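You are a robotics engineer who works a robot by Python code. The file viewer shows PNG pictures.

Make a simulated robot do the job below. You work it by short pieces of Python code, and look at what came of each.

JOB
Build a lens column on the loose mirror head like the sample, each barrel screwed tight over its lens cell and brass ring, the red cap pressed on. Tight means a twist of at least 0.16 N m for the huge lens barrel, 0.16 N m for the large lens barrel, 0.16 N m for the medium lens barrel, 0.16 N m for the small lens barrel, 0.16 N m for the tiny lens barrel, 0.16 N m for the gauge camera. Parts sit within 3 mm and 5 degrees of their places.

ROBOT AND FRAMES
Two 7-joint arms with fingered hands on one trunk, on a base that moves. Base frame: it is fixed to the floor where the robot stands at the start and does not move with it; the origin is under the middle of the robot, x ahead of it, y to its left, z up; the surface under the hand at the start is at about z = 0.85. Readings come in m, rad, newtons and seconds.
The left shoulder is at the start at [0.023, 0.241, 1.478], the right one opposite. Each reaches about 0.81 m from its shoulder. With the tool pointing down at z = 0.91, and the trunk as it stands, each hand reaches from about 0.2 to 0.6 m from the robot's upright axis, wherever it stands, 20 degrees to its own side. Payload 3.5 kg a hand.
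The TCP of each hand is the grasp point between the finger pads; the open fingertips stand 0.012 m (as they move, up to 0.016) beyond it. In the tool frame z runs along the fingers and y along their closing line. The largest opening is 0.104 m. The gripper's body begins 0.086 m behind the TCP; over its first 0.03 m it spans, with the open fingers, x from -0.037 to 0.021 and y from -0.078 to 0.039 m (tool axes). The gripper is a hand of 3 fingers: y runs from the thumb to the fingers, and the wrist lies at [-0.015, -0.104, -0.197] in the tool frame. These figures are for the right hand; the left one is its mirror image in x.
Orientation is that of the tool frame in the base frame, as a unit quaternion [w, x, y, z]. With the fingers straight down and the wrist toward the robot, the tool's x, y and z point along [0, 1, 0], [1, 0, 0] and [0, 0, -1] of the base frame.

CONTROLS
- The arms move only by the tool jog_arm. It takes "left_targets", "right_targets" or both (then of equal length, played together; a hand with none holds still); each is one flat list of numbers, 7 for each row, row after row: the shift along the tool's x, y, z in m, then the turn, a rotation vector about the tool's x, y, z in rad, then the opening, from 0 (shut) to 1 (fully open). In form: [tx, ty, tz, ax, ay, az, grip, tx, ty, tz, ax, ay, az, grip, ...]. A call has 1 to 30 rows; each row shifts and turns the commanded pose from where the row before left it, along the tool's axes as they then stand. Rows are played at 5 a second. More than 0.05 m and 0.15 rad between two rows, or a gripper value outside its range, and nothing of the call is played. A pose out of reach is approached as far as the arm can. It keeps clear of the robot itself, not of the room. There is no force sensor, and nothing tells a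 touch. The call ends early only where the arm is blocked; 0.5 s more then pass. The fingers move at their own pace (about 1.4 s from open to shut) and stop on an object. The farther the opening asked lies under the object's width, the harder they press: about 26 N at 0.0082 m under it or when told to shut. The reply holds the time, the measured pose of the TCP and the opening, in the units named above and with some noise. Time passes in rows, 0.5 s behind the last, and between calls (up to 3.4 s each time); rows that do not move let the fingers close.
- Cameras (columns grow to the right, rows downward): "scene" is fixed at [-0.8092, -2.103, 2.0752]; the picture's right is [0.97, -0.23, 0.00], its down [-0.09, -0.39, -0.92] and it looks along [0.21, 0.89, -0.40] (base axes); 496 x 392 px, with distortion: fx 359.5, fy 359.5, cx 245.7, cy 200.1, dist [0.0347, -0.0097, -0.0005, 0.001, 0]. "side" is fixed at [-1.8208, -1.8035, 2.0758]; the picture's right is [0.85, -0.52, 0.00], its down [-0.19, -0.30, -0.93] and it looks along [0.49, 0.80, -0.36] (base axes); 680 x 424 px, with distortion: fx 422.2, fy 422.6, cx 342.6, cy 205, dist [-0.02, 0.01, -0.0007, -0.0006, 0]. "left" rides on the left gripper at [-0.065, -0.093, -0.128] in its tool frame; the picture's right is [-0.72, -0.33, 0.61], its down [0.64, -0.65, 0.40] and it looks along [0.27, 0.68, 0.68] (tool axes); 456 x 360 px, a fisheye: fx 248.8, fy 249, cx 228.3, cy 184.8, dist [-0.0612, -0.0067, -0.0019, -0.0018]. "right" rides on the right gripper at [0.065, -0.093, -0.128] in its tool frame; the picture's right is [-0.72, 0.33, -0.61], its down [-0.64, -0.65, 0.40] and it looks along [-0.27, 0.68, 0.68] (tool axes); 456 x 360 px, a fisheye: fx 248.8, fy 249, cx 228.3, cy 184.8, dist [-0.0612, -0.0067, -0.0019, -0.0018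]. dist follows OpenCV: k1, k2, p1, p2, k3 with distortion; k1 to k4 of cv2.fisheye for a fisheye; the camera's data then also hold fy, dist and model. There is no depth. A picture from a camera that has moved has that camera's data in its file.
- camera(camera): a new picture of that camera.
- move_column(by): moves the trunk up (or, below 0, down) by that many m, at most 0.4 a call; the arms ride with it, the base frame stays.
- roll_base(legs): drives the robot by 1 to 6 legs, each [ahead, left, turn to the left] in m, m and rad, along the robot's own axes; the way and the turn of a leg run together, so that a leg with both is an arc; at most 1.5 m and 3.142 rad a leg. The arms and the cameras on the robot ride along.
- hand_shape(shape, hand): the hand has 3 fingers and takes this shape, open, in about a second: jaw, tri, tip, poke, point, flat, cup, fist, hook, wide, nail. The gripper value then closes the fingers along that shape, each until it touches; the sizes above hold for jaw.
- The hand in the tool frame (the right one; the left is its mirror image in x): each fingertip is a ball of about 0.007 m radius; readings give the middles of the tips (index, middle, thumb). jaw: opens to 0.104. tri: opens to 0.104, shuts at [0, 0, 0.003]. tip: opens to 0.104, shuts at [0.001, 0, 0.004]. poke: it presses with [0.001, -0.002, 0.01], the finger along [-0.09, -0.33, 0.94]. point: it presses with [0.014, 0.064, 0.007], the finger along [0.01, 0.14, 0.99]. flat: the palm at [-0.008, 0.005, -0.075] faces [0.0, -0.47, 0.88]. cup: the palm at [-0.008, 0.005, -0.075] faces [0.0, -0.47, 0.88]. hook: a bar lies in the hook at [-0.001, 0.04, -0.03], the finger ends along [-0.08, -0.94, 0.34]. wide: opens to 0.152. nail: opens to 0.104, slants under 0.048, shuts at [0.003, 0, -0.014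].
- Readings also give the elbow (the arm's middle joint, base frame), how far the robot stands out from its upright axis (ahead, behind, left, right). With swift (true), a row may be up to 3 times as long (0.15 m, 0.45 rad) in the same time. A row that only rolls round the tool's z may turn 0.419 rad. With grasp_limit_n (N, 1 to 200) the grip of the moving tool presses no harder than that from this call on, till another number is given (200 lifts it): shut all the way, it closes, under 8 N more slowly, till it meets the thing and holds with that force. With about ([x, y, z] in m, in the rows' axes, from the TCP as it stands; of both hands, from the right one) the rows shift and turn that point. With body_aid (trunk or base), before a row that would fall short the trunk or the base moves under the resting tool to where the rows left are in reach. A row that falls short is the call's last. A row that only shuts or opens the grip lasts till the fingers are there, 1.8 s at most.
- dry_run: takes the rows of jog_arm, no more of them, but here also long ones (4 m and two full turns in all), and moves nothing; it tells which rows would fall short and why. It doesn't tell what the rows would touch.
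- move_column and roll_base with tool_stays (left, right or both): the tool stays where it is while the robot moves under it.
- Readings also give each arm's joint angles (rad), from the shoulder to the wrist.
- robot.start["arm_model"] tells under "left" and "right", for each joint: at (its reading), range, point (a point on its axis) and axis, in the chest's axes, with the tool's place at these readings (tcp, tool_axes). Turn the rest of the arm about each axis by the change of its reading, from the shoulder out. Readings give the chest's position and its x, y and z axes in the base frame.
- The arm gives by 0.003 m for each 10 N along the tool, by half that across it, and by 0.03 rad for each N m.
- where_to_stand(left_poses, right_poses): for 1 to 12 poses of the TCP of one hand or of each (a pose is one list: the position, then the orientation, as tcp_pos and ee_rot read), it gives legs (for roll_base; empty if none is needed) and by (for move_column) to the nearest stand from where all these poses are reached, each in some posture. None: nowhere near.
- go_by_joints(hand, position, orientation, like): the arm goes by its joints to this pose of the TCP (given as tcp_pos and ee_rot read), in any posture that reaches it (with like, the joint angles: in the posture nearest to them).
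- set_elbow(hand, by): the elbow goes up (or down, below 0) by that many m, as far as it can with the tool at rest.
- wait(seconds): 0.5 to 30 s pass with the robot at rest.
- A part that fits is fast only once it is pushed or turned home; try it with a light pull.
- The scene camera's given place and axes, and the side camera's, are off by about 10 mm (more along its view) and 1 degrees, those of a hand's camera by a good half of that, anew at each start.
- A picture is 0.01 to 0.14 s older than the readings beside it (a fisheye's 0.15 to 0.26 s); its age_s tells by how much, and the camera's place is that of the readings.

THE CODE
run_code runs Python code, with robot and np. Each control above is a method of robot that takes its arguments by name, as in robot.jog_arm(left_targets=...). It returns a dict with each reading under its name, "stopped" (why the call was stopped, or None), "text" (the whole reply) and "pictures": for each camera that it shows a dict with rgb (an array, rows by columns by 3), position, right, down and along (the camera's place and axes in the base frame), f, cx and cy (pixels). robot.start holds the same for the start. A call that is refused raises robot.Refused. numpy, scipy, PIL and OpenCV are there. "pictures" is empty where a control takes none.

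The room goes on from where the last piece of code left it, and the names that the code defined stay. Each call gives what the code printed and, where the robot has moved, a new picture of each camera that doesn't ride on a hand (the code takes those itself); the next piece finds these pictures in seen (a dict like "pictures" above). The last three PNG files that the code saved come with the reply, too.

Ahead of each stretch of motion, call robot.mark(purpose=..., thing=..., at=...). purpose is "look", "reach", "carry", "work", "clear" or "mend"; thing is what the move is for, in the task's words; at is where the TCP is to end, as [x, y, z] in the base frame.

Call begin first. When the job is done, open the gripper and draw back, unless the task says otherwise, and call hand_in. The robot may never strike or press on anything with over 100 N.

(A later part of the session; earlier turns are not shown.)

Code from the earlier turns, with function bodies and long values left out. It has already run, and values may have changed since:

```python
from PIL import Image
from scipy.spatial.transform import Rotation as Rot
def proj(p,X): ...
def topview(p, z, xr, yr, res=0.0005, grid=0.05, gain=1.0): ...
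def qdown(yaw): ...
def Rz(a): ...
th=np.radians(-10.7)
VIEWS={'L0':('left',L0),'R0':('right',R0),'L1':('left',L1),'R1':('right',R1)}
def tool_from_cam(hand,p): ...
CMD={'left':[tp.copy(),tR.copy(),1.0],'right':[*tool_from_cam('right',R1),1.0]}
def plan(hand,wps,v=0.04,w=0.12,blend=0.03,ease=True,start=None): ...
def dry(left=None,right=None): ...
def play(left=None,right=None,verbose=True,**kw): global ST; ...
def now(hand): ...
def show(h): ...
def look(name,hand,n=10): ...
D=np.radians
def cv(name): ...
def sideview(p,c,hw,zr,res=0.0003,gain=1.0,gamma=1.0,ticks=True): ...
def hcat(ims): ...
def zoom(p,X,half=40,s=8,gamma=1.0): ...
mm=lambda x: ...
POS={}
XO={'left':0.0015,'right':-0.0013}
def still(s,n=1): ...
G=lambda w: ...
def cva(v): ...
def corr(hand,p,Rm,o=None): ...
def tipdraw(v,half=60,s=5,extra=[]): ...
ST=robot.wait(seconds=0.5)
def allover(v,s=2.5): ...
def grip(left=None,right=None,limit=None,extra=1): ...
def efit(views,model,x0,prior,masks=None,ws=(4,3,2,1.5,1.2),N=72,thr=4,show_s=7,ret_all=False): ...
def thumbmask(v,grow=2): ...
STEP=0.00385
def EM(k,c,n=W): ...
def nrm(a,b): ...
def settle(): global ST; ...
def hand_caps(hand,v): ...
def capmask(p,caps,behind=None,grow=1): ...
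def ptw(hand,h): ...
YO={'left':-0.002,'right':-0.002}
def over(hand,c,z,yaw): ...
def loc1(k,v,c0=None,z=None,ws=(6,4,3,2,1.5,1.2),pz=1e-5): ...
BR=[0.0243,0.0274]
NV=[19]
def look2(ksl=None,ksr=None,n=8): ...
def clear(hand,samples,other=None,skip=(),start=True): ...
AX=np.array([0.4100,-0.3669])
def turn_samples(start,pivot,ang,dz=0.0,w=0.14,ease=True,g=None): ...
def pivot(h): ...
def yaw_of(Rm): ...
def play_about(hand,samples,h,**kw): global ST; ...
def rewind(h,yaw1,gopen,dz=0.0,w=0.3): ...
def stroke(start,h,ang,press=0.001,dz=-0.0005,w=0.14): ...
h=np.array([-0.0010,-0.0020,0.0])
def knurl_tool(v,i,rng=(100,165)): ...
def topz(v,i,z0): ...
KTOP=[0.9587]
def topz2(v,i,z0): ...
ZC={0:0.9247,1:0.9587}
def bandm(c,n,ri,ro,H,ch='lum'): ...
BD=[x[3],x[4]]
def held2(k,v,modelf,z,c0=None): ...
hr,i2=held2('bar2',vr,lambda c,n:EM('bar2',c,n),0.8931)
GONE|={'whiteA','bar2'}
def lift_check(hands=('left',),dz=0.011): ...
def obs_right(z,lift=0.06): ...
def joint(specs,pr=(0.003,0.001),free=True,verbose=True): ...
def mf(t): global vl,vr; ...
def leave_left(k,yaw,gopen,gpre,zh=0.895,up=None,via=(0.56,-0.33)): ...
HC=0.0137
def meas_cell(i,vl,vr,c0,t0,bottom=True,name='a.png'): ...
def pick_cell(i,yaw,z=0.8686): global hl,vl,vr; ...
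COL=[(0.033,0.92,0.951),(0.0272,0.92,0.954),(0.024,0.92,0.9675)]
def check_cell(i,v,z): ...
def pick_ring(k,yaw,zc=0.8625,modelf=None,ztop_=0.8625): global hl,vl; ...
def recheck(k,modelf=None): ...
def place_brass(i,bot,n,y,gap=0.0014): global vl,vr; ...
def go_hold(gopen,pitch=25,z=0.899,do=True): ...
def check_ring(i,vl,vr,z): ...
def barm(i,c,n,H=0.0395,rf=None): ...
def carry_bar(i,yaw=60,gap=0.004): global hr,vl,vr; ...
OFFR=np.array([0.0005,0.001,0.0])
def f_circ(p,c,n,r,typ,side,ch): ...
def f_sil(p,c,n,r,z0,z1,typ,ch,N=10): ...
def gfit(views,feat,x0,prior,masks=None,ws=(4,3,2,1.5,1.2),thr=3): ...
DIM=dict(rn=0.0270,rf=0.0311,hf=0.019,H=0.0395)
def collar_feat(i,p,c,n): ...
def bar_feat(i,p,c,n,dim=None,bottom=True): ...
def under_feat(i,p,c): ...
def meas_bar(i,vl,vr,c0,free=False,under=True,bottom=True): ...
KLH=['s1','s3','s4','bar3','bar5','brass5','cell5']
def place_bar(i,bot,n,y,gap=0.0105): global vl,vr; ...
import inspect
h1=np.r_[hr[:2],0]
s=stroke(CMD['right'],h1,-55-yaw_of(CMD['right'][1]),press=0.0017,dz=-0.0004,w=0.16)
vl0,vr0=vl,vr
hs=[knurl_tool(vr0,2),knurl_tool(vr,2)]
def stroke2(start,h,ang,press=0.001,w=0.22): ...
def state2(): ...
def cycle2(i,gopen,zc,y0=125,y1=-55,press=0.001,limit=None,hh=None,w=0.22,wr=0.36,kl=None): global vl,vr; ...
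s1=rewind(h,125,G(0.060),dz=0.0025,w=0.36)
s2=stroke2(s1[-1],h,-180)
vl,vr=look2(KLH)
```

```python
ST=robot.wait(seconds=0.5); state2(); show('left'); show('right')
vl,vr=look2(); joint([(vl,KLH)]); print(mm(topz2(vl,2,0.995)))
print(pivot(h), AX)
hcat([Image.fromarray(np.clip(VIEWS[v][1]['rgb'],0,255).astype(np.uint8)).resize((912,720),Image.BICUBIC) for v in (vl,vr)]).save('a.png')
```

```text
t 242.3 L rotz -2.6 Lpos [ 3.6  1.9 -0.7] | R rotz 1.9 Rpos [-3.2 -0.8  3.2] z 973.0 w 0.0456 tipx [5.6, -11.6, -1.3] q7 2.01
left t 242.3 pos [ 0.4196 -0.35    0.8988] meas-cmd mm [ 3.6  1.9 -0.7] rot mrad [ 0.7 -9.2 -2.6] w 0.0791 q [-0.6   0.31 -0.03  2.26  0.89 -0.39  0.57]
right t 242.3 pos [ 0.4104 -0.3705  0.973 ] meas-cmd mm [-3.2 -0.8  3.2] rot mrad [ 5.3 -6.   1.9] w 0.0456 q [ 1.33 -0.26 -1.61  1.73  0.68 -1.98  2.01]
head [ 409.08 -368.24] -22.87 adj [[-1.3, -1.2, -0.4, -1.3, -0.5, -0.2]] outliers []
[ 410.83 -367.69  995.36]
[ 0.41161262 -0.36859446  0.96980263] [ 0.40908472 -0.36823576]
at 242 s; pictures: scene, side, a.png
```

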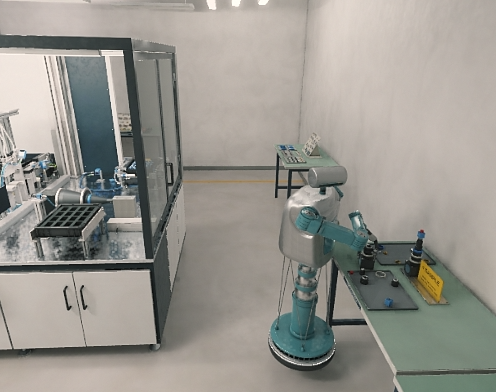

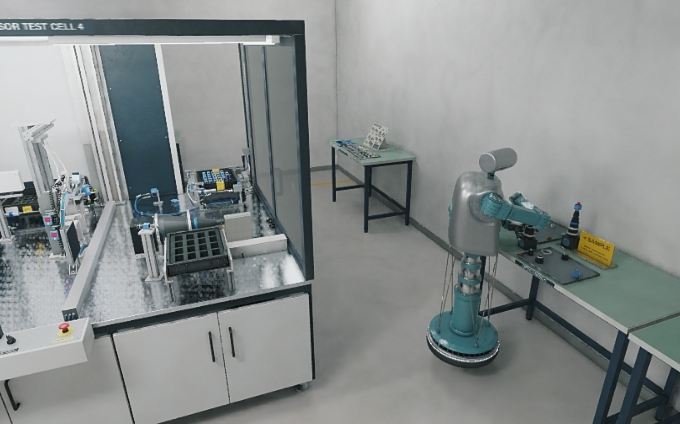

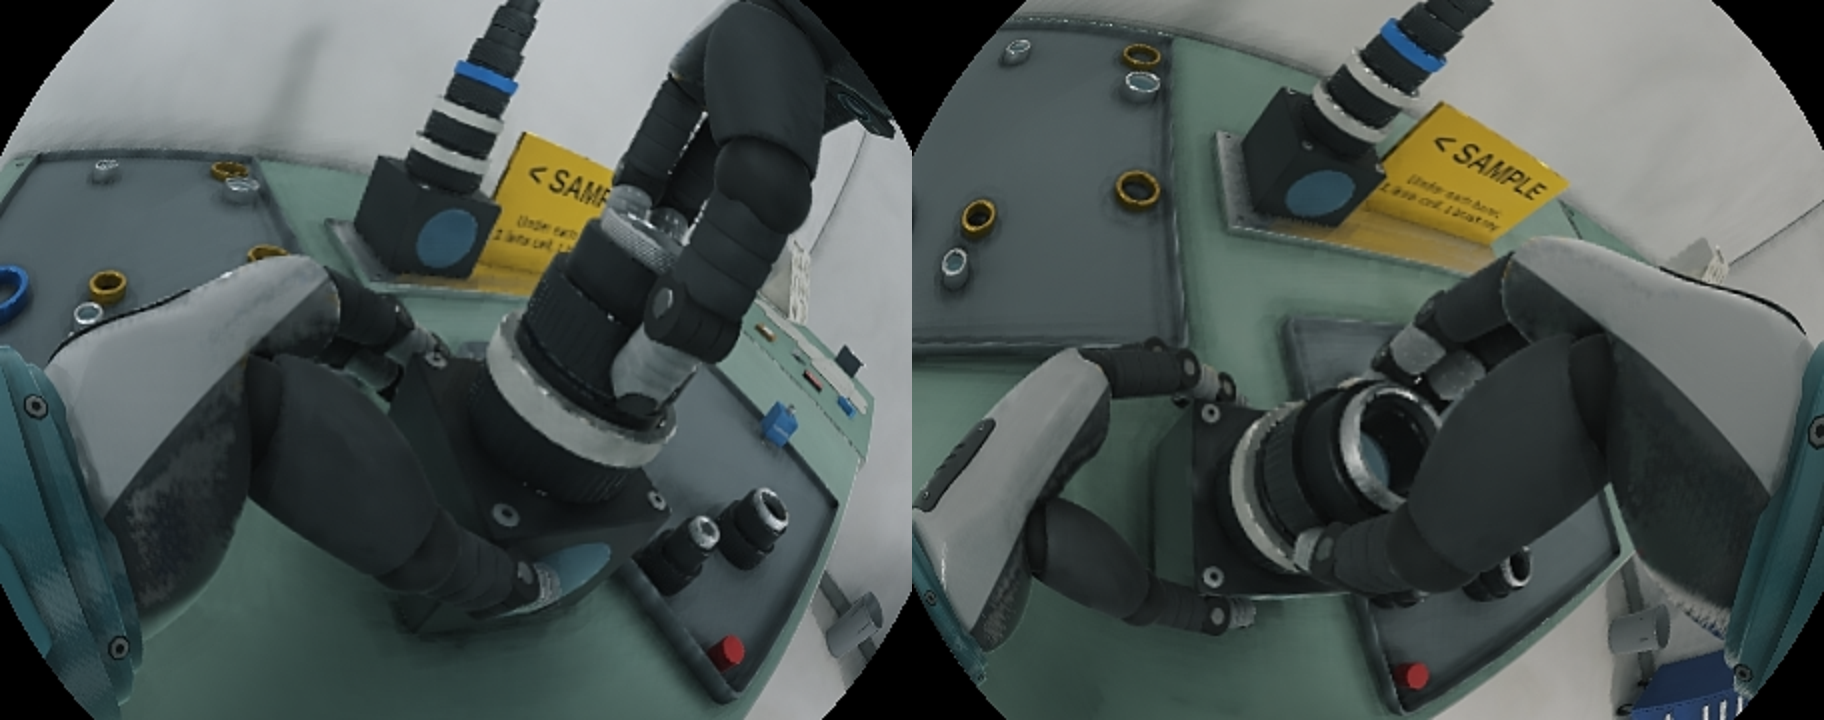

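```python
def rewind2(hh,pv,zc,yaw1,gopen,w=0.36):
    hh=np.r_[hh[:2],0]; p,Rm,g=CMD['right']; pv=np.r_[pv[:2],zc]; R0_=qdown(D(yaw_of(Rm))); s0=(pv-R0_@hh,R0_,gopen)
    return [(p,Rm,gopen),s0]+turn_samples(s0,pv,D(yaw1-yaw_of(Rm)),w=w)
def cycle2(gopen,zc,y0=125,y1=-55,press=0.001,limit=None,hh=None,w=0.22,wr=0.36):
    hh=h if hh is None else hh
    s1=rewind2(hh,PV,zc,y0,gopen,w=wr); s1=s1+[(s1[-1][0],s1[-1][1],0.0)]
    play_about('right',s1,hh,**({} if limit is None else {'grasp_limit_n':limit}))
    if ST['stopped']: return None
    print('gripped: ',end=''); state2()
    play_about('right',still(stroke2(CMD['right'],hh,y1-y0,press=press,w=w),1),hh)
    if ST['stopped']: return None
    print('turned:  ',end=''); return state2()
PV=np.array([0.4087,-0.3692])
robot.mark(purpose='work',thing='large lens barrel, screw it down',at=[0.410,-0.370,0.972])
r=cycle2(G(0.060),0.9702)
vl,vr=look2(); joint([(vl,KLH)]); print(mm(topz2(vl,2,0.995)))
hcat([sideview(cva(v),AX,0.045,(0.92,1.02),0.0002,gamma=.6) for v in (vl,)]).save('a.png')
```

```text
gripped: t 247.1 L rotz -0.2 Lpos [ 3.3  1.9 -1. ] | R rotz -3.9 Rpos [-0.6  2.   1.3] z 971.5 w 0.0481 tipx [5.5, -10.4, -0.2] q7 -1.69
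turned:  t 250.8 L rotz -0.5 Lpos [ 3.2  1.9 -1.2] | R rotz -6.9 Rpos [ 0.2 -0.7  2.7] z 971.9 w 0.0458 tipx [6.0, -10.7, -0.2] q7 1.98
head [ 408.46 -368.03] -23.15 adj [[0.1, 1.2, -1.7, -0.6, -0.4, 0.2]] outliers ['L73:s1 0.9']
[ 409.02 -367.86  994.79]
at 251 s; pictures: scene, side, a.png
```

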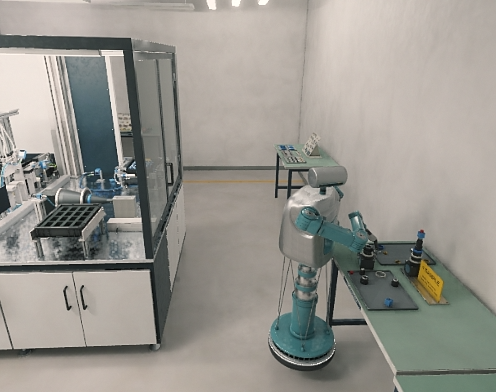

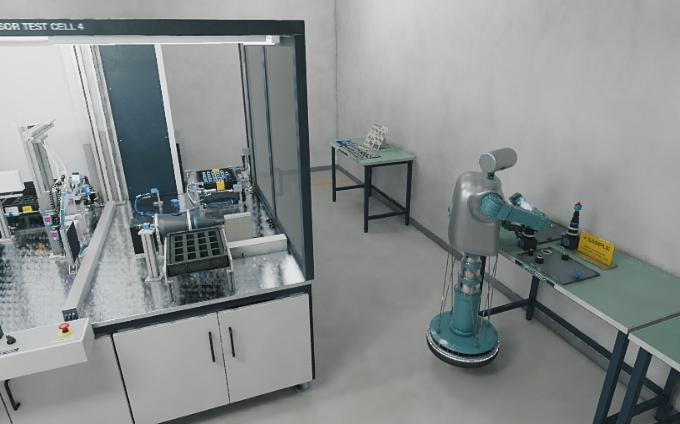

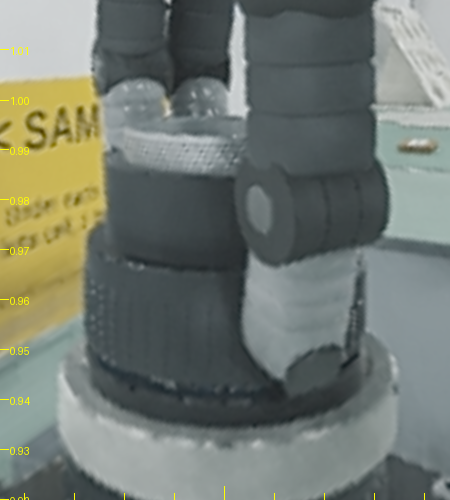

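```python
TOT=475
def run_cycles(n,gopen,zc,**kw):
    global TOT
    for j in range(n):
        r=cycle2(gopen,zc-0.0005*j,**kw)
        if r is None: break
        TOT+=kw.get('y0',125)-kw.get('y1',-55)
        if r[0]<LB-4 or r[1]>2 or abs(r[2])>2.2: print('twist shows'); break
    print('total',TOT)
LB=-0.3
robot.mark(purpose='work',thing='large lens barrel, screw it down',at=[0.410,-0.370,0.971])
run_cycles(3,G(0.060),0.9697)
vl,vr=look2(); joint([(vl,KLH)]); print(mm(topz2(vl,2,0.9935)))
hcat([sideview(cva(v),AX,0.045,(0.92,1.02),0.0002,gamma=.6) for v in (vl,)]).save('a.png')
```

```text
gripped: t 255.5 L rotz -2.0 Lpos [ 2.1  2.3 -0.1] | R rotz -3.7 Rpos [-0.8  2.6  3. ] z 972.7 w 0.0476 tipx [6.3, -10.8, 0.0] q7 -1.70
turned:  t 259.3 L rotz -1.9 Lpos [ 2.   2.3 -0.1] | R rotz -1.7 Rpos [-0.2  0.2  2.8] z 971.5 w 0.0458 tipx [6.1, -11.0, 0.0] q7 2.00
gripped: t 264.5 L rotz -1.1 Lpos [2.  2.2 0. ] | R rotz -0.7 Rpos [-0.7  2.4  1.8] z 971.0 w 0.0462 tipx [6.1, -11.0, -0.1] q7 -1.70
turned:  t 268.1 L rotz -2.5 Lpos [ 1.9  1.9 -0.1] | R rotz 1.2 Rpos [-0.9 -0.7  2.6] z 970.8 w 0.0454 tipx [7.3, -10.9, -0.1] q7 2.02
gripped: t 273.5 L rotz -2.3 Lpos [1.9 1.8 0. ] | R rotz 1.5 Rpos [-1.5  2.1  1.1] z 969.8 w 0.0456 tipx [6.8, -11.8, -0.1] q7 -1.70
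turned:  t 277.1 L rotz -2.8 Lpos [2.2 1.  0.2] | R rotz 3.4 Rpos [-0.3 -1.3  1.5] z 969.2 w 0.0445 tipx [6.8, -11.1, -1.1] q7 1.98
twist shows
total 1015
head [ 408.09 -368.61] -23.28 adj [[1.3, 1.8, 1.0, -0.0, -0.5, -0.8]] outliers ['L74:s1 0.7']
[ 409.2  -368.27  993.39]
at 277 s; pictures: scene, side, a.png
```

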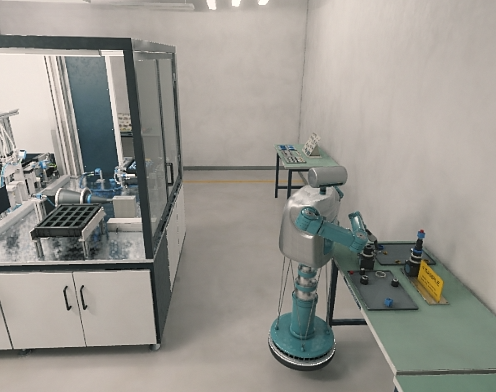

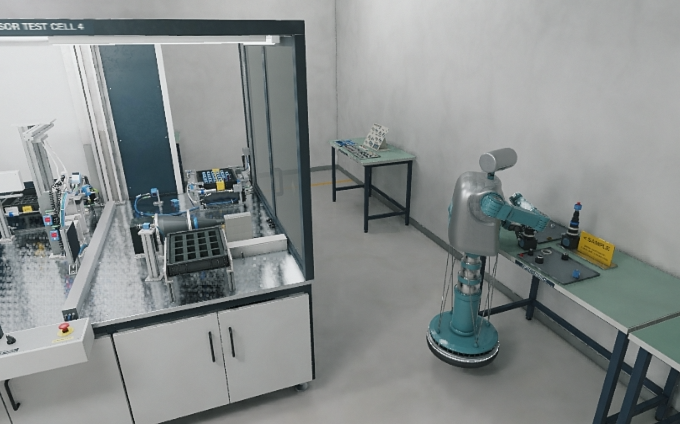

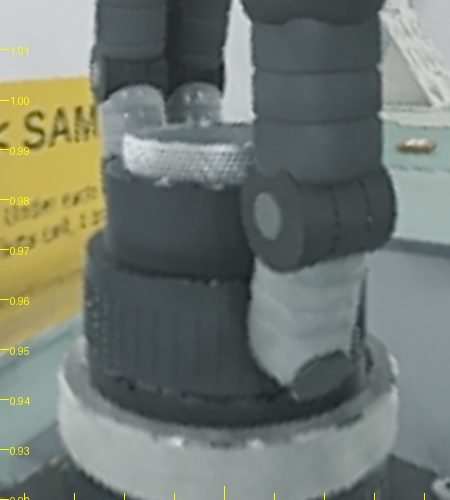

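```python
def final_stroke(i,gopen,zc,y0,y1,limit,ztop_,w=0.14,kl=None):
    global vl,vr,vl0,vr0
    s1=rewind2(h,PV,zc,y0,gopen); s1=s1+[(s1[-1][0],s1[-1][1],0.0)]
    play_about('right',s1,h,grasp_limit_n=limit); settle(); print('gripped: ',end=''); state2()
    vl0,vr0=look2(); joint([(vl0,kl or KLH)])
    play_about('right',still(stroke2(CMD['right'],h,y1-y0,press=0.001,w=w),1),h); settle(); print('turned:  ',end=''); state2()
    vl,vr=look2(); joint([(vl,kl or KLH)]); print(mm(topz2(vl0,i,ztop_)),mm(topz2(vl,i,ztop_)))
    KTOP[0]=ztop_; hs=[knurl_tool(vr0,i),knurl_tool(vr,i)]
    Image.fromarray(np.clip(128+30*np.vstack(hs),0,255).astype(np.uint8)).resize((1000,300)).save('b.png')
    hcat([sideview(cva(v),AX,0.045,(ztop_-0.07,ztop_+0.025),0.0002,gamma=.6) for v in (vl0,vl)]).save('a.png')
robot.mark(purpose='work',thing='large lens barrel, tighten it',at=[0.410,-0.370,0.970])
final_stroke(2,G(0.060),0.9687,70,-35,13,0.993)
```

```text
gripped: t 282.2 L rotz -1.6 Lpos [ 2.3  1.2 -0. ] | R rotz 1.7 Rpos [-0.2  2.   2.5] z 971.2 w 0.0445 tipx [6.9, -12.5, -0.1] q7 -0.60
head [ 408.21 -368.57] -23.3 adj [[1.6, 2.0, 0.1, 0.1, -0.4, -0.8]] outliers ['L75:s1 0.8']
turned:  t 285.9 L rotz -14.0 Lpos [2.5 1.4 0.4] | R rotz 7.4 Rpos [-2.  -1.4  2.3] z 970.0 w 0.0431 tipx [5.6, -10.6, -5.3] q7 1.70
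head [ 408.19 -367.86] -25.21 adj [[2.3, -0.8, -1.6, -0.2, -0.3, -1.0]] outliers ['L76:s3 1.1', 'L76:s4 1.0']
[ 406.39 -368.4   993.66] [ 410.73 -367.12  993.14]
at 286 s; pictures: scene, side, b.png, a.png
```

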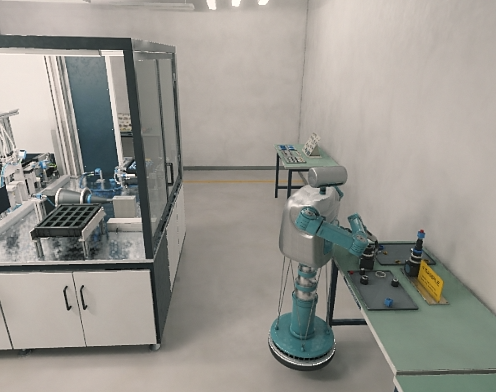

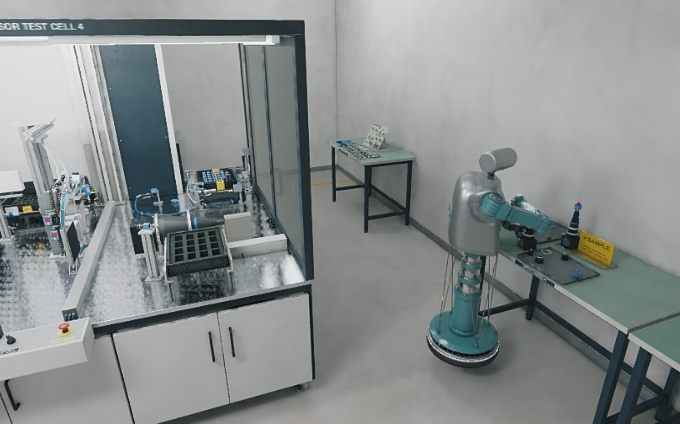

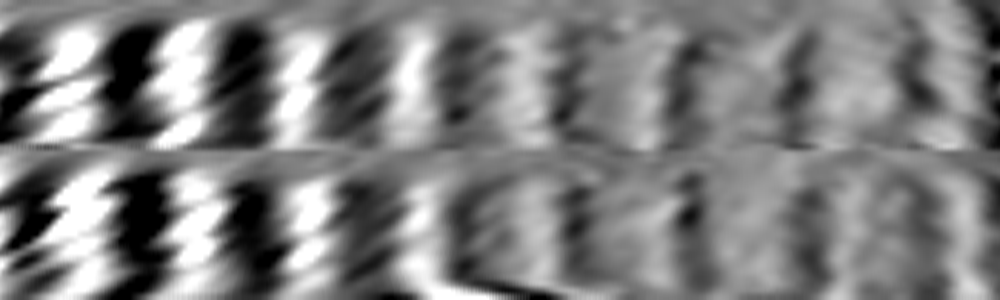

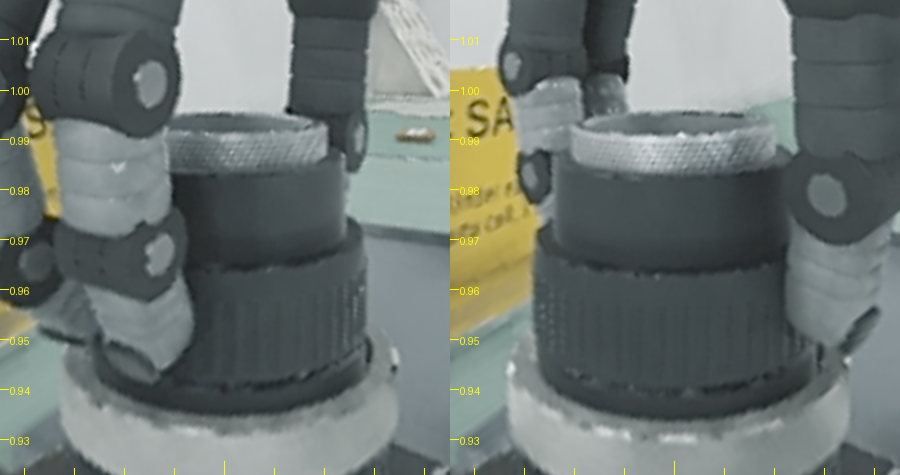

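```python
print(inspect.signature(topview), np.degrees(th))
best=[]
for v,(hd,p) in VIEWS.items():
    uv=proj(cv(v),POS['whiteB']); d=np.linalg.norm(np.array(p['position'])-POS['whiteB'])
    if 30<uv[0]<426 and 30<uv[1]<330 and not thumbmask(v)[int(uv[1]),int(uv[0])]: best.append((round(d,3),v))
print(sorted(best)[:12])
```

```text
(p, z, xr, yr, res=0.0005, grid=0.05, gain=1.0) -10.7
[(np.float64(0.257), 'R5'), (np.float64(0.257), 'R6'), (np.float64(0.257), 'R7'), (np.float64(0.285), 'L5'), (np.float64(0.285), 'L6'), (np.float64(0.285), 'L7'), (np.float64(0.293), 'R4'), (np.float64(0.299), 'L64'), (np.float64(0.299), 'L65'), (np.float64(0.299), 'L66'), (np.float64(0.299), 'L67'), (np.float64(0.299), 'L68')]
at 286 s; pictures: none, as the robot has not moved
```

```python
a=topview(cva('R6'),0.86,(0.22,0.56),(-0.80,-0.36),0.0005,gain=1.5)
print([ (v,np.round(VIEWS[v][1]['position'],2).tolist()) for v in VIEWS if v[0]=='L' and VIEWS[v][1]['position'][0]>0.55])
a.save('a.png')
topview(cva('R72'),0.86,(0.52,0.90),(-0.50,-0.08),0.0005,gain=1.5).save('b.png')
```

```text
[('L11', [0.69, -0.36, 1.02]), ('L12', [0.69, -0.36, 0.99]), ('L14', [0.69, -0.36, 1.01]), ('L15', [0.69, -0.36, 0.99]), ('L16', [0.69, -0.36, 0.99]), ('L17', [0.69, -0.36, 0.99]), ('L18', [0.69, -0.36, 1.0]), ('L47', [0.62, -0.21, 1.02]), ('L48', [0.62, -0.21, 0.99]), ('L53', [0.73, -0.26, 1.02]), ('L54', [0.73, -0.26, 1.0]), ('L57', [0.61, -0.25, 1.01]), ('L58', [0.61, -0.25, 0.99]), ('L59', [0.61, -0.25, 1.01])]
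at 286 s; pictures: a.png, b.png
```

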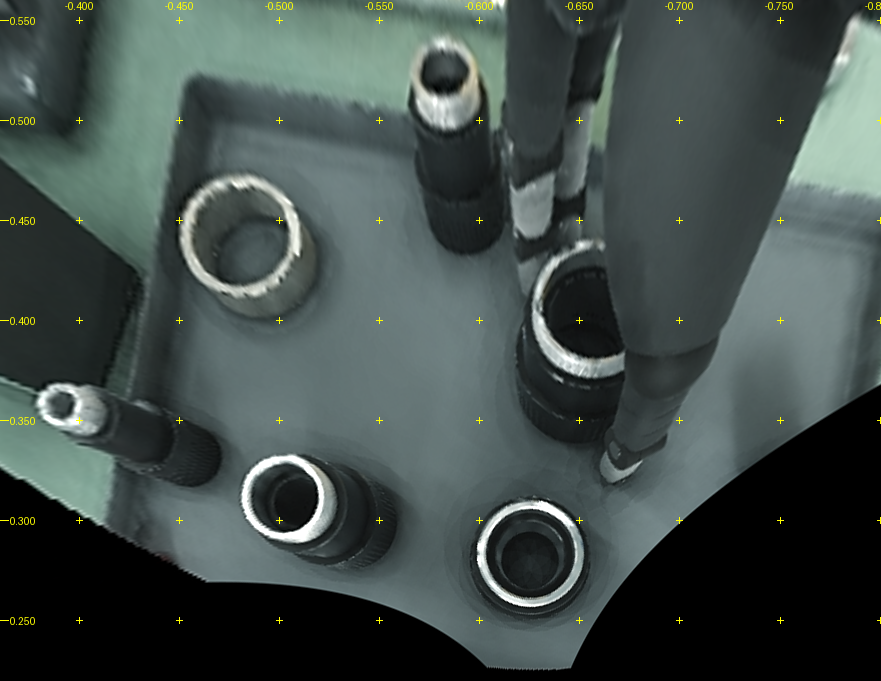

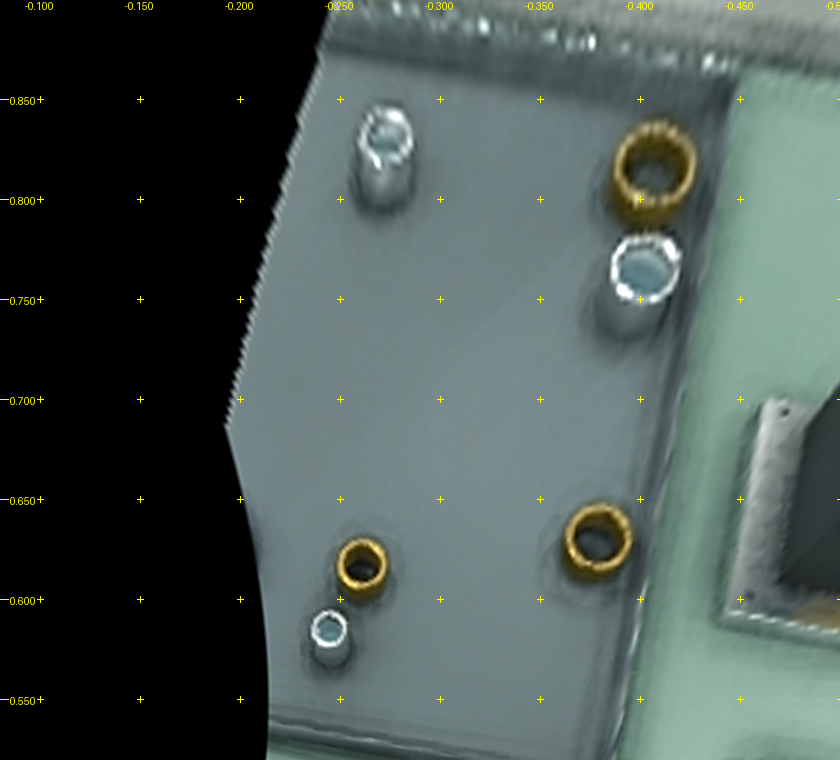

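```python
ZC[2]=0.9928; COL[:]=[(0.033,0.92,0.951),(0.0272,0.92,0.975),(0.0226,0.92,0.993)]
p,Rm,g=CMD['right']; tp_,tR=over('right',POS['whiteB'],0.893,0); tp_=tp_-OFFR; g1=G(0.060); g2=G(0.074)
s=[(p,Rm,g1)]+plan('right',[(np.r_[p[:2]+[0.001,0],1.024],qdown(D(-30)),g1),(np.r_[tp_[0]-0.003,tp_[1]+0.02,1.008],qdown(D(-5)),g2),(tp_+[0,0,0.04],tR,g2),(tp_,tR,g2)],start=(p,Rm,g1),v=0.035,blend=0.02)
clear('right',s[1:],[CMD['left']],start=False); dry(right=s)
for q in s: print(mm(q[0]),round(yaw_of(q[1])))
```

```text
right rows 10 wrist 0.373..0.422 column 2@0 whiteB 19@9 tray 27@9 chest 34@0 bar5 41@9 cube 54@0 other 59@0
dry every row is in reach
[ 410.91 -369.53  967.7 ] -35
[ 411.24 -369.53  986.21] -33
[ 412.36 -371.86 1016.32] -30
[ 417.33 -391.46 1020.29] -24
[ 423.51 -416.46 1016.06] -18
[ 429.69 -441.47 1011.82] -11
[ 434.89 -463.2  1001.92] -5
[ 436.69 -473.57  972.38] -3
[ 437.91 -481.7   939.81] 0
[ 438.27 -484.07  906.46] 0
[ 438.27 -484.07  893.  ] 0
at 286 s; pictures: scene, side
```

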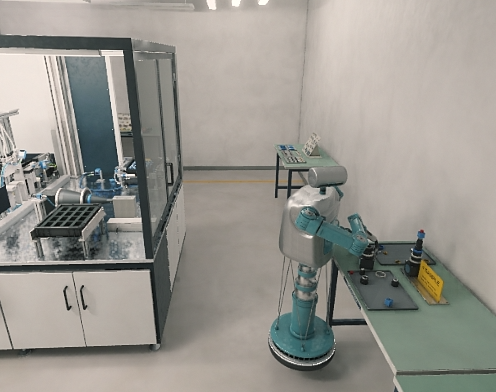

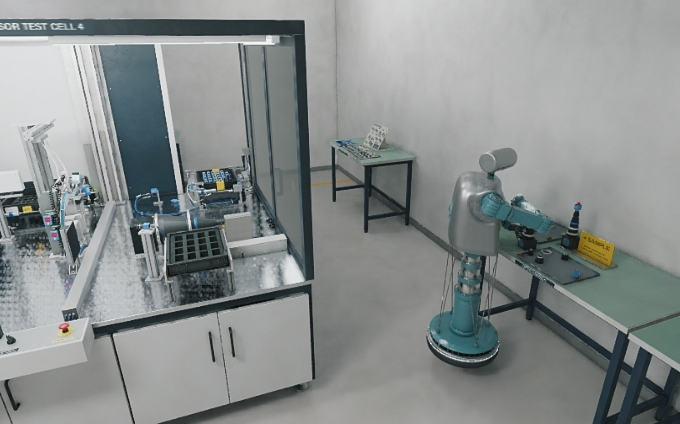

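```python
robot.mark(purpose='reach',thing='second white band',at=[float(v) for v in tp_])
play(right=still(s,1),verbose=False); settle(); state2(); show('right')
vl,vr=look2(); joint([(vl,KLH),(vr,['s2','s3','bar4','bar5'])])
x,im=loc1('whiteB',vr,z=0.8645); 
print(mm(topz2(vl,2,0.993)))
bot,n,y=None,None,None
hcat([im,allover(vr,2)]).save('a.png'); hcat([sideview(cva(v),AX,0.045,(0.90,1.02),0.0002,gamma=.6) for v in (vl,vr)]).save('b.png')
```

```text
t 290.0 L rotz -10.9 Lpos [ 2.5  1.2 -1.3] | R rotz 0.9 Rpos [ 0.2 -0.2  0.2] z 893.2 w 0.0711 tipx [6.4, -11.6, 0.0] q7 0.91
right t 290.0 pos [ 0.4385 -0.4843  0.8932] meas-cmd mm [ 0.3 -0.2  0.2] rot mrad [2.8 0.3 0.9] w 0.0711 q [ 1.31  0.26 -1.68  1.73  0.7  -0.98  0.91]
head [ 407.44 -367.97] -24.81 adj [[0.2, -1.1, -0.7, -0.5, -0.2, 0.3], [1.2, 1.5, 3.4, 0.1, 0.3, 0.1]] outliers ['L77:s1 0.9']
whiteB R77 [ 436.52 -484.69  864.5 ] (55, 0.24)
[ 407.66 -367.91  993.17]
at 290 s; pictures: scene, side, a.png, b.png
```

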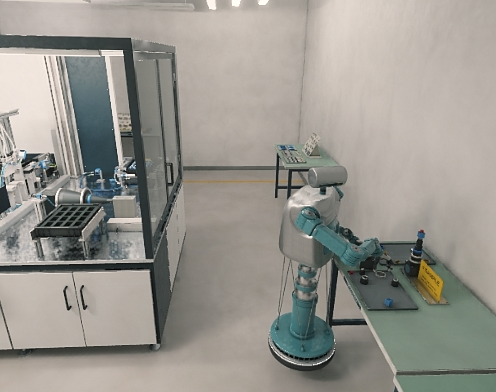

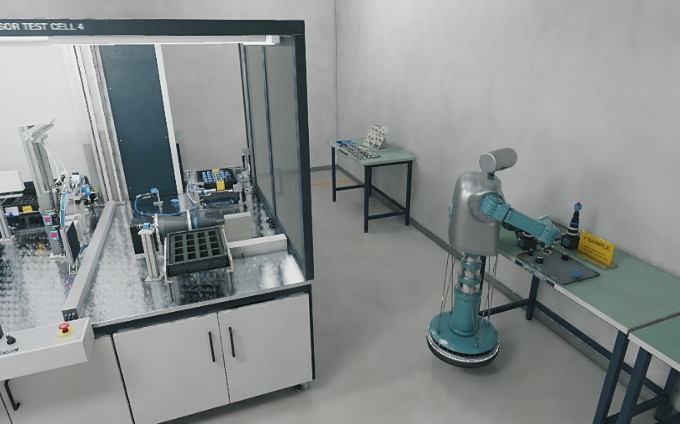

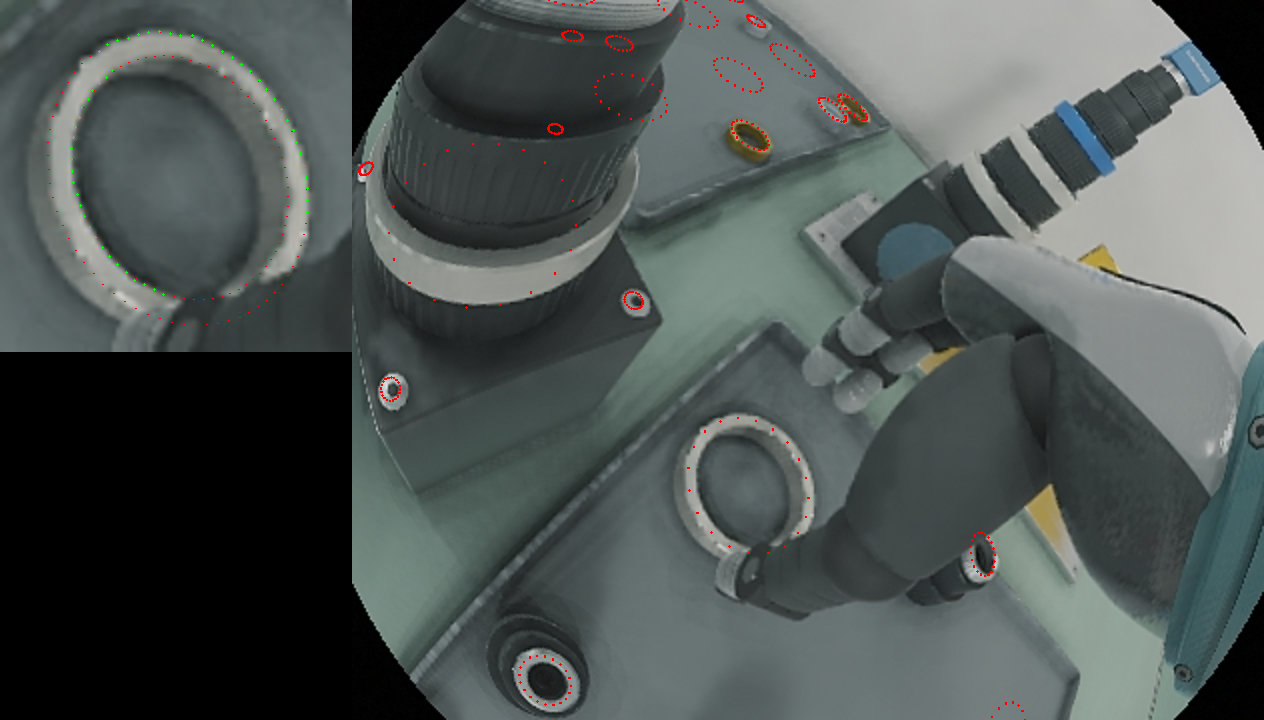

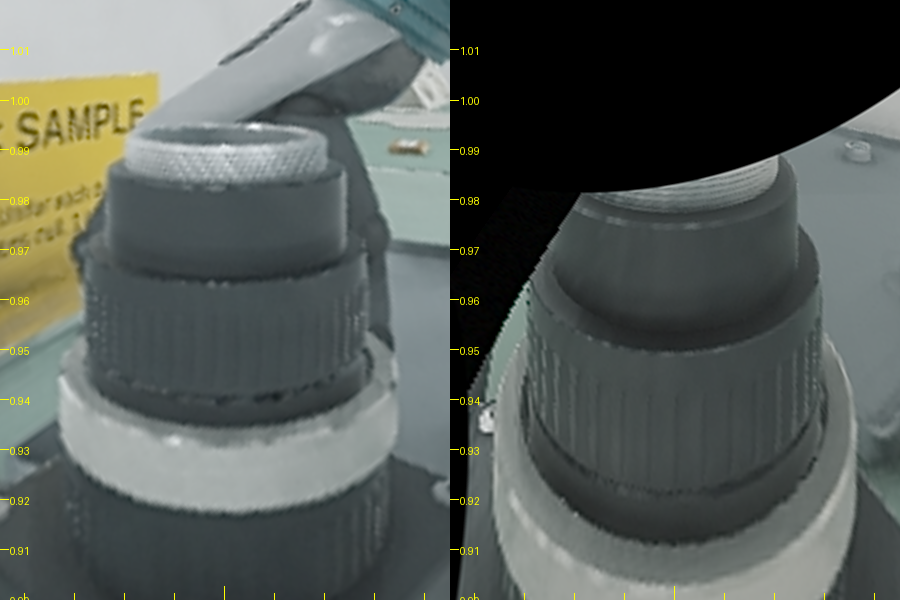

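```python
POS['whiteB']=x.copy()
pc,Rc=corr('right',*over('right',POS['whiteB'],0.8665,0))
play(right=still(plan('right',[(pc,Rc,None)],v=0.012),1))
grip(right=0.0,limit=8,extra=1); print(ST['right_fingertips'])
NV[0]+=1; vr='R%d'%NV[0]; look(vr,'right'); hr,im=held2('whiteB',vr,lambda c,n:EM('whiteB',c,n),0.8645); GONE.add('whiteB')
robot.mark(purpose='carry',thing='second white band, onto the large barrel',at=[float(AX[0]),float(AX[1]),0.976])
lift_check(('right',)); settle()
NV[0]+=1; vr='R%d'%NV[0]; look(vr,'right'); hr2,im2=held2('whiteB',vr,lambda c,n:EM('whiteB',c,n),None,c0=ptw('right',hr))
hcat([im,im2,tipdraw(vr,60,3)]).save('a.png')
```

```text
right t 291.0 pos [ 0.4386 -0.4815  0.8675] meas-cmd mm [0.3 1.7 1.2] rot mrad [5.9 0.1 1.9] w 0.0711 q [ 1.26  0.24 -1.7   1.67  0.65 -0.94  0.91]
right t 292.5 pos [ 0.4385 -0.4815  0.8678] meas-cmd mm [0.3 1.7 1.5] rot mrad [ 5.8 -0.3  1.7] w 0.0523 q [ 1.26  0.24 -1.7   1.67  0.65 -0.94  0.91]
[[0.0059, 0.0324, 0.0046], [-0.0113, 0.0344, 0.0028], [0.0003, -0.0337, 0.0028]]
whiteB [ 437.7  -483.25  865.5 ] (41, 0.16) in tool [-1.73 -0.83  2.26] level in tool [3.02 0.6 ]
lifted True {'right': (0.0523, 0.0516)}
whiteB [ 435.99 -483.06  877.63] (37, 0.35) in tool [-1.23 -2.23  0.32] level in tool [1.26 0.27]
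at 294 s; pictures: scene, side, a.png
```

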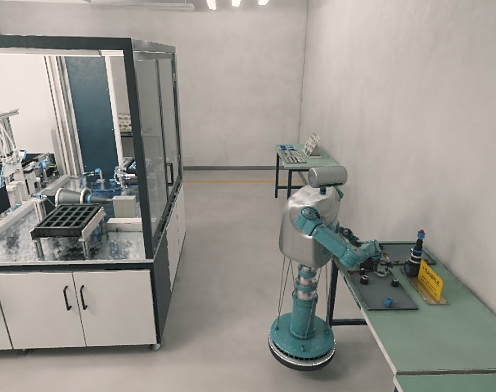

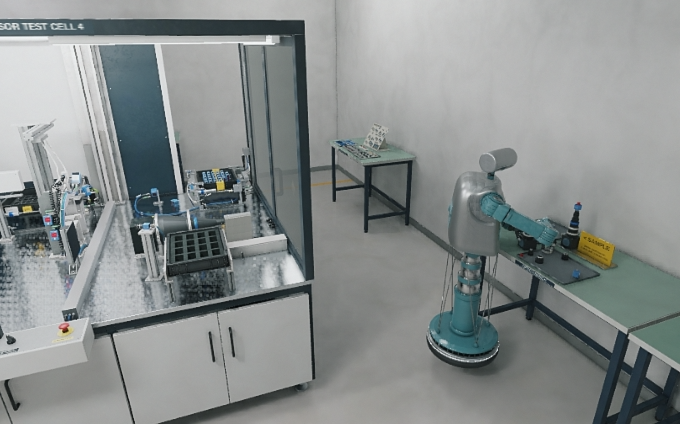

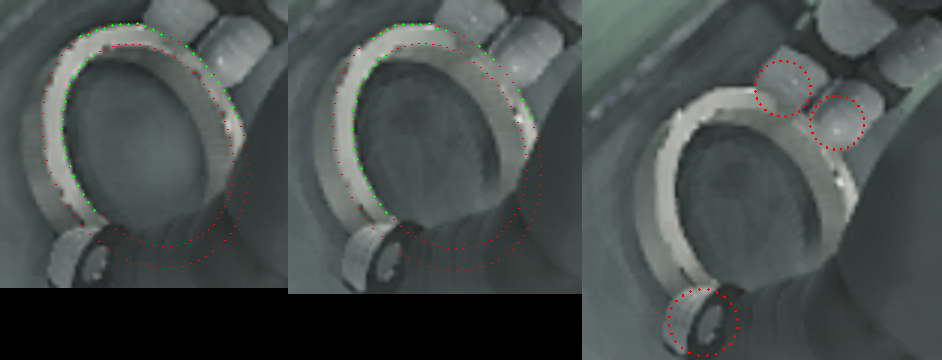

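```python
vl,vr=look2()
p=cv(vr); tp_,Rt=tool_from_cam('right',VIEWS[vr][1]); c0=ptw('right',hr); d=STEP
x,sd,q,im=efit([p],lambda x:bandm(x[:3],nrm(x[3],x[4]),BD[0]-d,BD[1]-d,0.010)[:2]+[(x[:3]-0.010*nrm(x[3],x[4]),nrm(x[3],x[4]),BD[1]-d,-1,'near','lum'),(x[:3]-0.010*nrm(x[3],x[4]),nrm(x[3],x[4]),BD[0]-d,1,'far','lum')],[*c0,0,0],[.004,.004,.004,.2,.2],masks=[thumbmask(vr)],ws=(4,3,2,1.5,1.2),thr=2)
print(mm(x),mm(sd),q,mm(Rt.T@(x[:3]-tp_)),ST['right_width'],ST['right_fingertips'])
hcat([im,zoom(cv(vr),c0,60,5,.7),zoom(cv(vl),c0,50,6,.7)]).save('a.png')
```

```text
[ 438.49 -484.15  874.5   -23.07   25.47] [0.36 0.17 0.51 5.06 5.28] (84, 0.18) [-2.33  0.27  3.44] 0.0516 [[0.0059, 0.0324, 0.0046], [-0.0113, 0.0344, 0.0028], [0.0003, -0.0337, 0.0028]]
at 294 s; pictures: a.png
```

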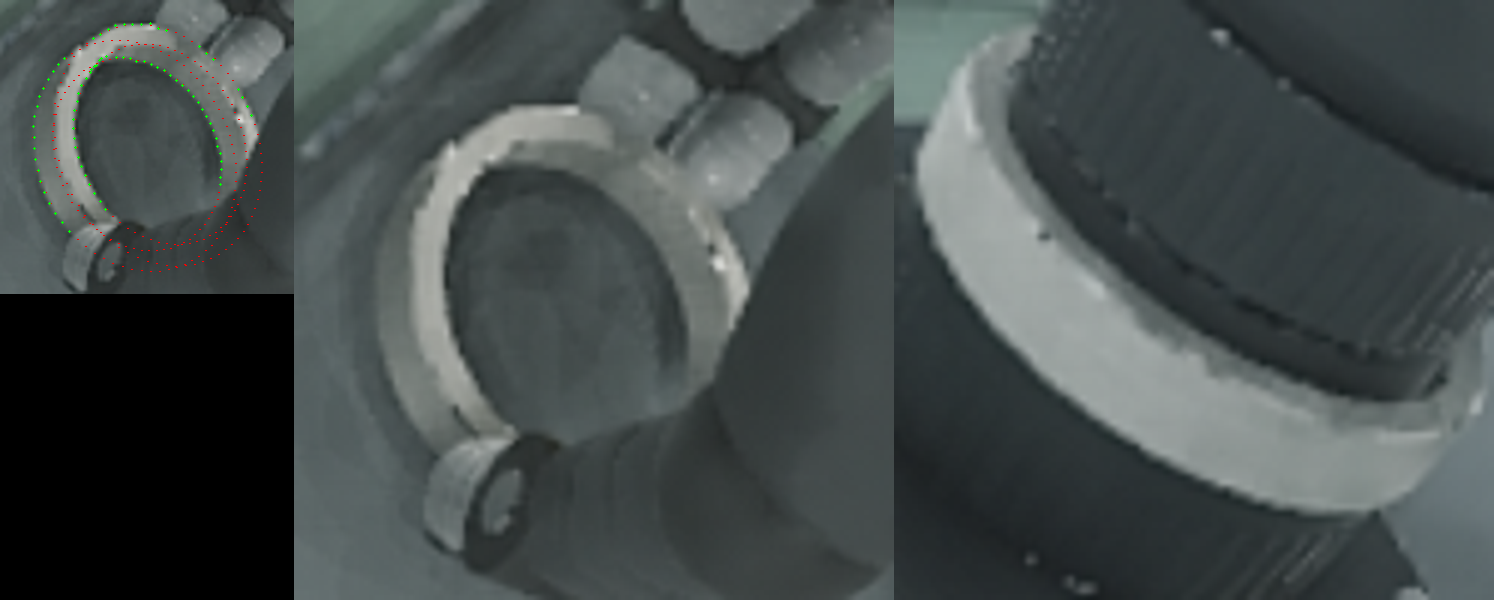

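```python
hr=np.array([-0.002,-0.0005,0.0033]); Rw=qdown(D(8)); tc=np.r_[AX,ZC[2]+0.002+0.010]-Rw@hr-OFFR; p=CMD['right'][0]; zs=tc[2]+0.014
s=plan('right',[(np.r_[p[:2],0.97],None,None),(np.r_[p[0]-0.006,p[1]+0.025,zs],qdown(D(3)),None),(np.r_[tc[:2],zs],Rw,None),(tc,Rw,None)],v=0.028,blend=0.02)
clear('right',s,[CMD['left']]); dry(right=s)
print([ (round(np.hypot(*(q[0][:2]-AX))*1e3),round((q[0][2]-0.0133)*1e3)) for q in s])
play(right=still(s,1),verbose=False); settle(); show('right')
vl,vr=look2(); hcat([allover(vl,2),allover(vr,2)]).save('b.png')
```

```text
right rows 11 wrist 0.361..0.428 column 8@11 tray 11@0 bar5 47@0 chest 52@10 cube 59@0
dry every row is in reach
[(119, 878), (119, 904), (119, 930), (117, 956), (108, 980), (95, 1001), (74, 1009), (47, 1009), (21, 1009), (1, 1005), (1, 995)]
right t 297.0 pos [ 0.408  -0.3659  1.0102] meas-cmd mm [0.9 1.  2.1] rot mrad [1.3 1.5 3.5] w 0.051 q [ 1.51  0.08 -1.58  2.    0.87 -1.28  1.07]
at 297 s; pictures: scene, side, b.png
```

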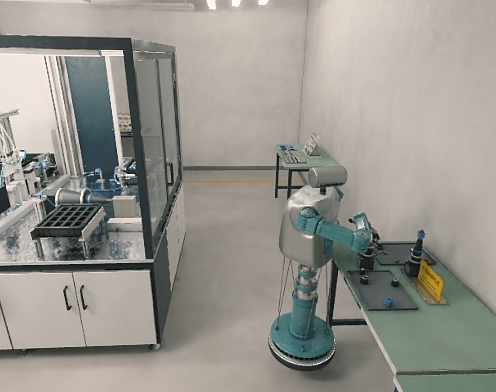

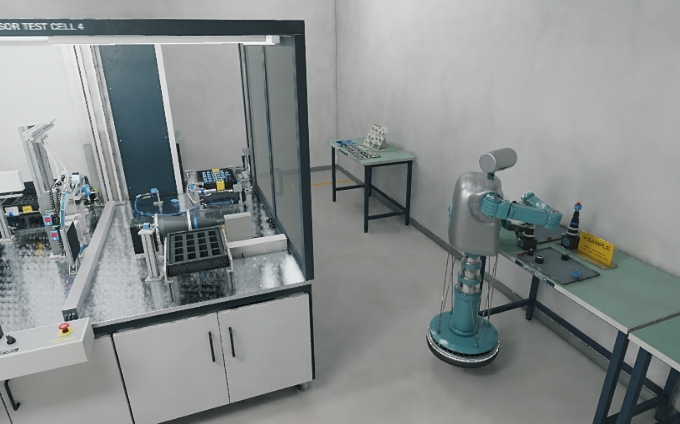

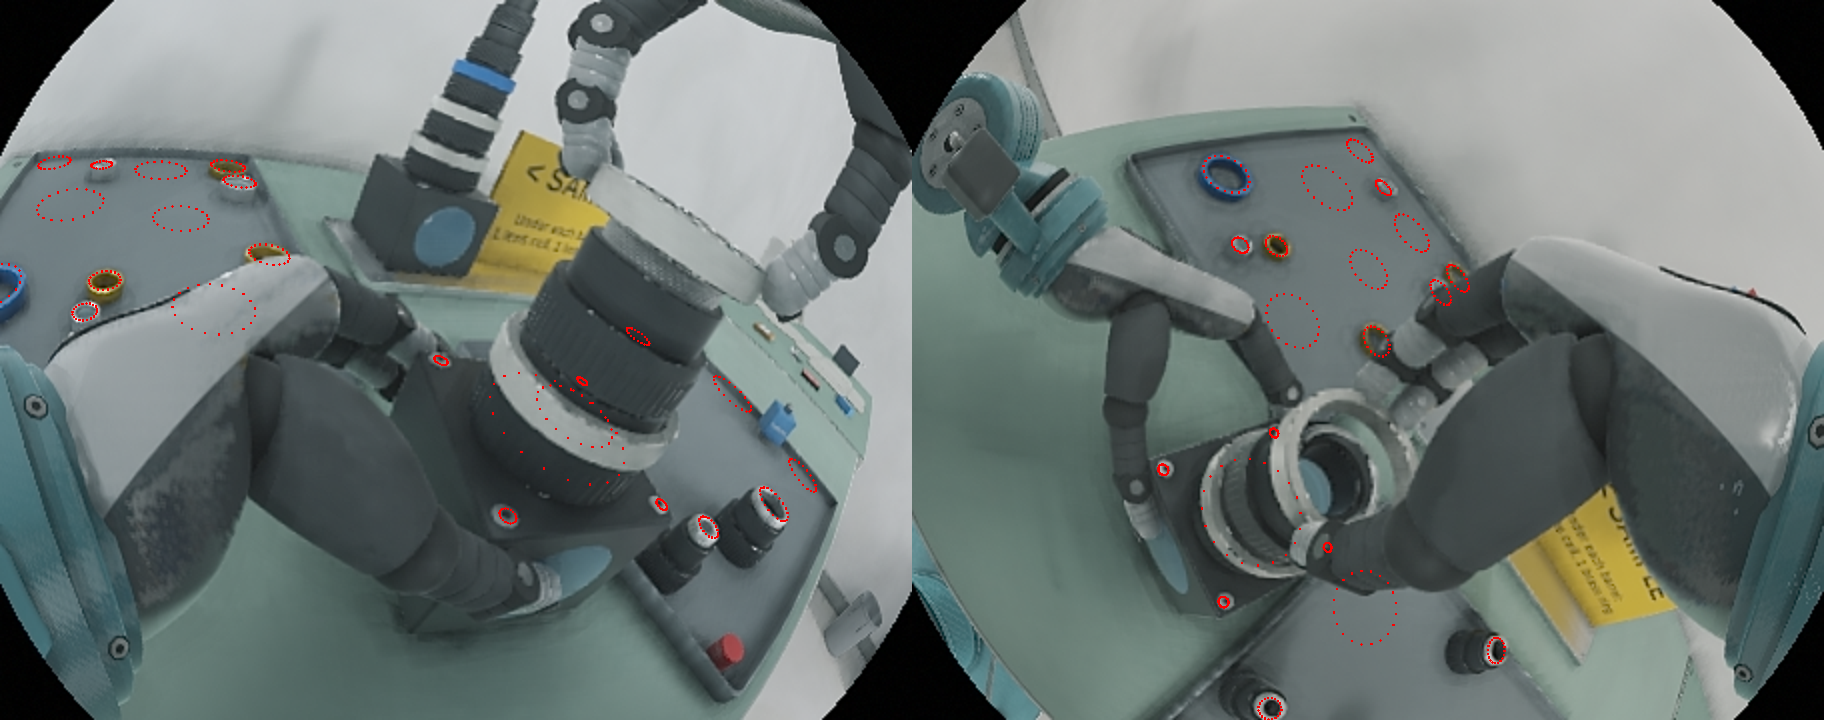

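```python
KR8=['s3','s4','bar4','bar5','brass5','cell5']
joint([(vl,KLH),(vr,KR8)])
c0=ptw('right',hr); print(mm(c0))
d=STEP
def band_feat(d,p,c,n,ch='lum'):
    el=(p['position'][2]-c[2])/np.linalg.norm(np.array(p['position'])-c)
    if el<0.4: return [f_sil(p,c,n,BD[1]-d,-0.009,-0.001,0,ch,5),f_circ(p,c-0.010*n,n,BD[1]-d,0,'near_dn',ch)]
    return [f_circ(p,c,n,BD[1]-d,-1,'far',ch),f_circ(p,c-0.010*n,n,BD[1]-d,-1,'near',ch),f_circ(p,c,n,BD[0]-d,1,'near',ch)]
hcat([sideview(cva(v),AX,0.045,(0.95,1.03),0.00015,gamma=.6) for v in (vl,vr)]).save('b.png')
```

```text
head [ 407.45 -368.31] -24.79 adj [[-0.5, 0.8, -0.1, -0.8, 0.1, 0.6], [1.9, 1.5, 1.2, -0.5, -0.9, -1.3]] outliers ['L81:s1 0.8']
[ 407.8  -367.95 1006.88]
at 297 s; pictures: b.png
```

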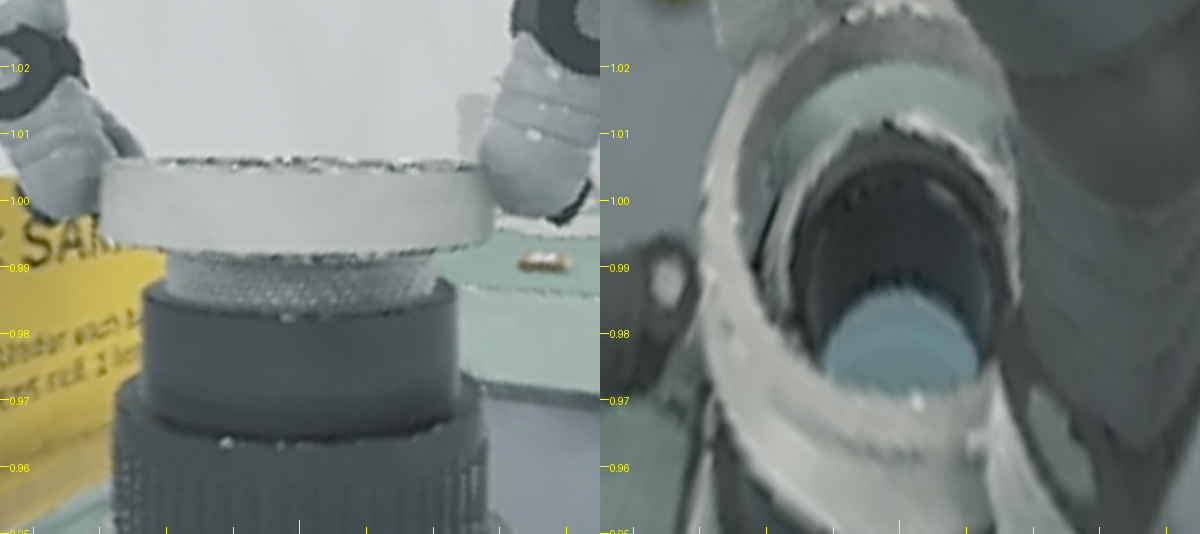

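```python
def meas_band2(d,vl,vr,c0,holder='right',ch='lum'):
    ps=[cva(vl),cva(vr)]; hv=vl if holder=='left' else vr; caps=hand_caps(holder,hv)
    mk=[thumbmask(v)|(capmask(p,caps,c0,grow=1) if v!=hv else False) for v,p in zip((vl,vr),ps)]
    x,sd,q,im=gfit(ps,lambda x,j,p:band_feat(d,p,x[:3],nrm(x[3],x[4]),ch),[*c0,0,0],[.004,.004,.004,.05,.05],masks=mk,ws=(3,2,1.5,1.2),thr=3); n=nrm(x[3],x[4]); bot=x[:3]-0.010*n
    print('band top',mm(x[:3]),'tilt',mm(x[3:]),'sd',mm(sd),q,'bottom-AX',mm(bot[:2]-AX)); im.save('a.png'); return bot,n
bot,n=meas_band2(STEP,vl,vr,c0-[0,0,0.001])
```

```text
band top [ 407.61 -368.46 1005.49] tilt [ -6.47 -11.33] sd [0.12 0.07 0.16 4.04 6.12] (110, 0.3) bottom-AX [ 0.22 -0.04]
at 297 s; pictures: a.png
```

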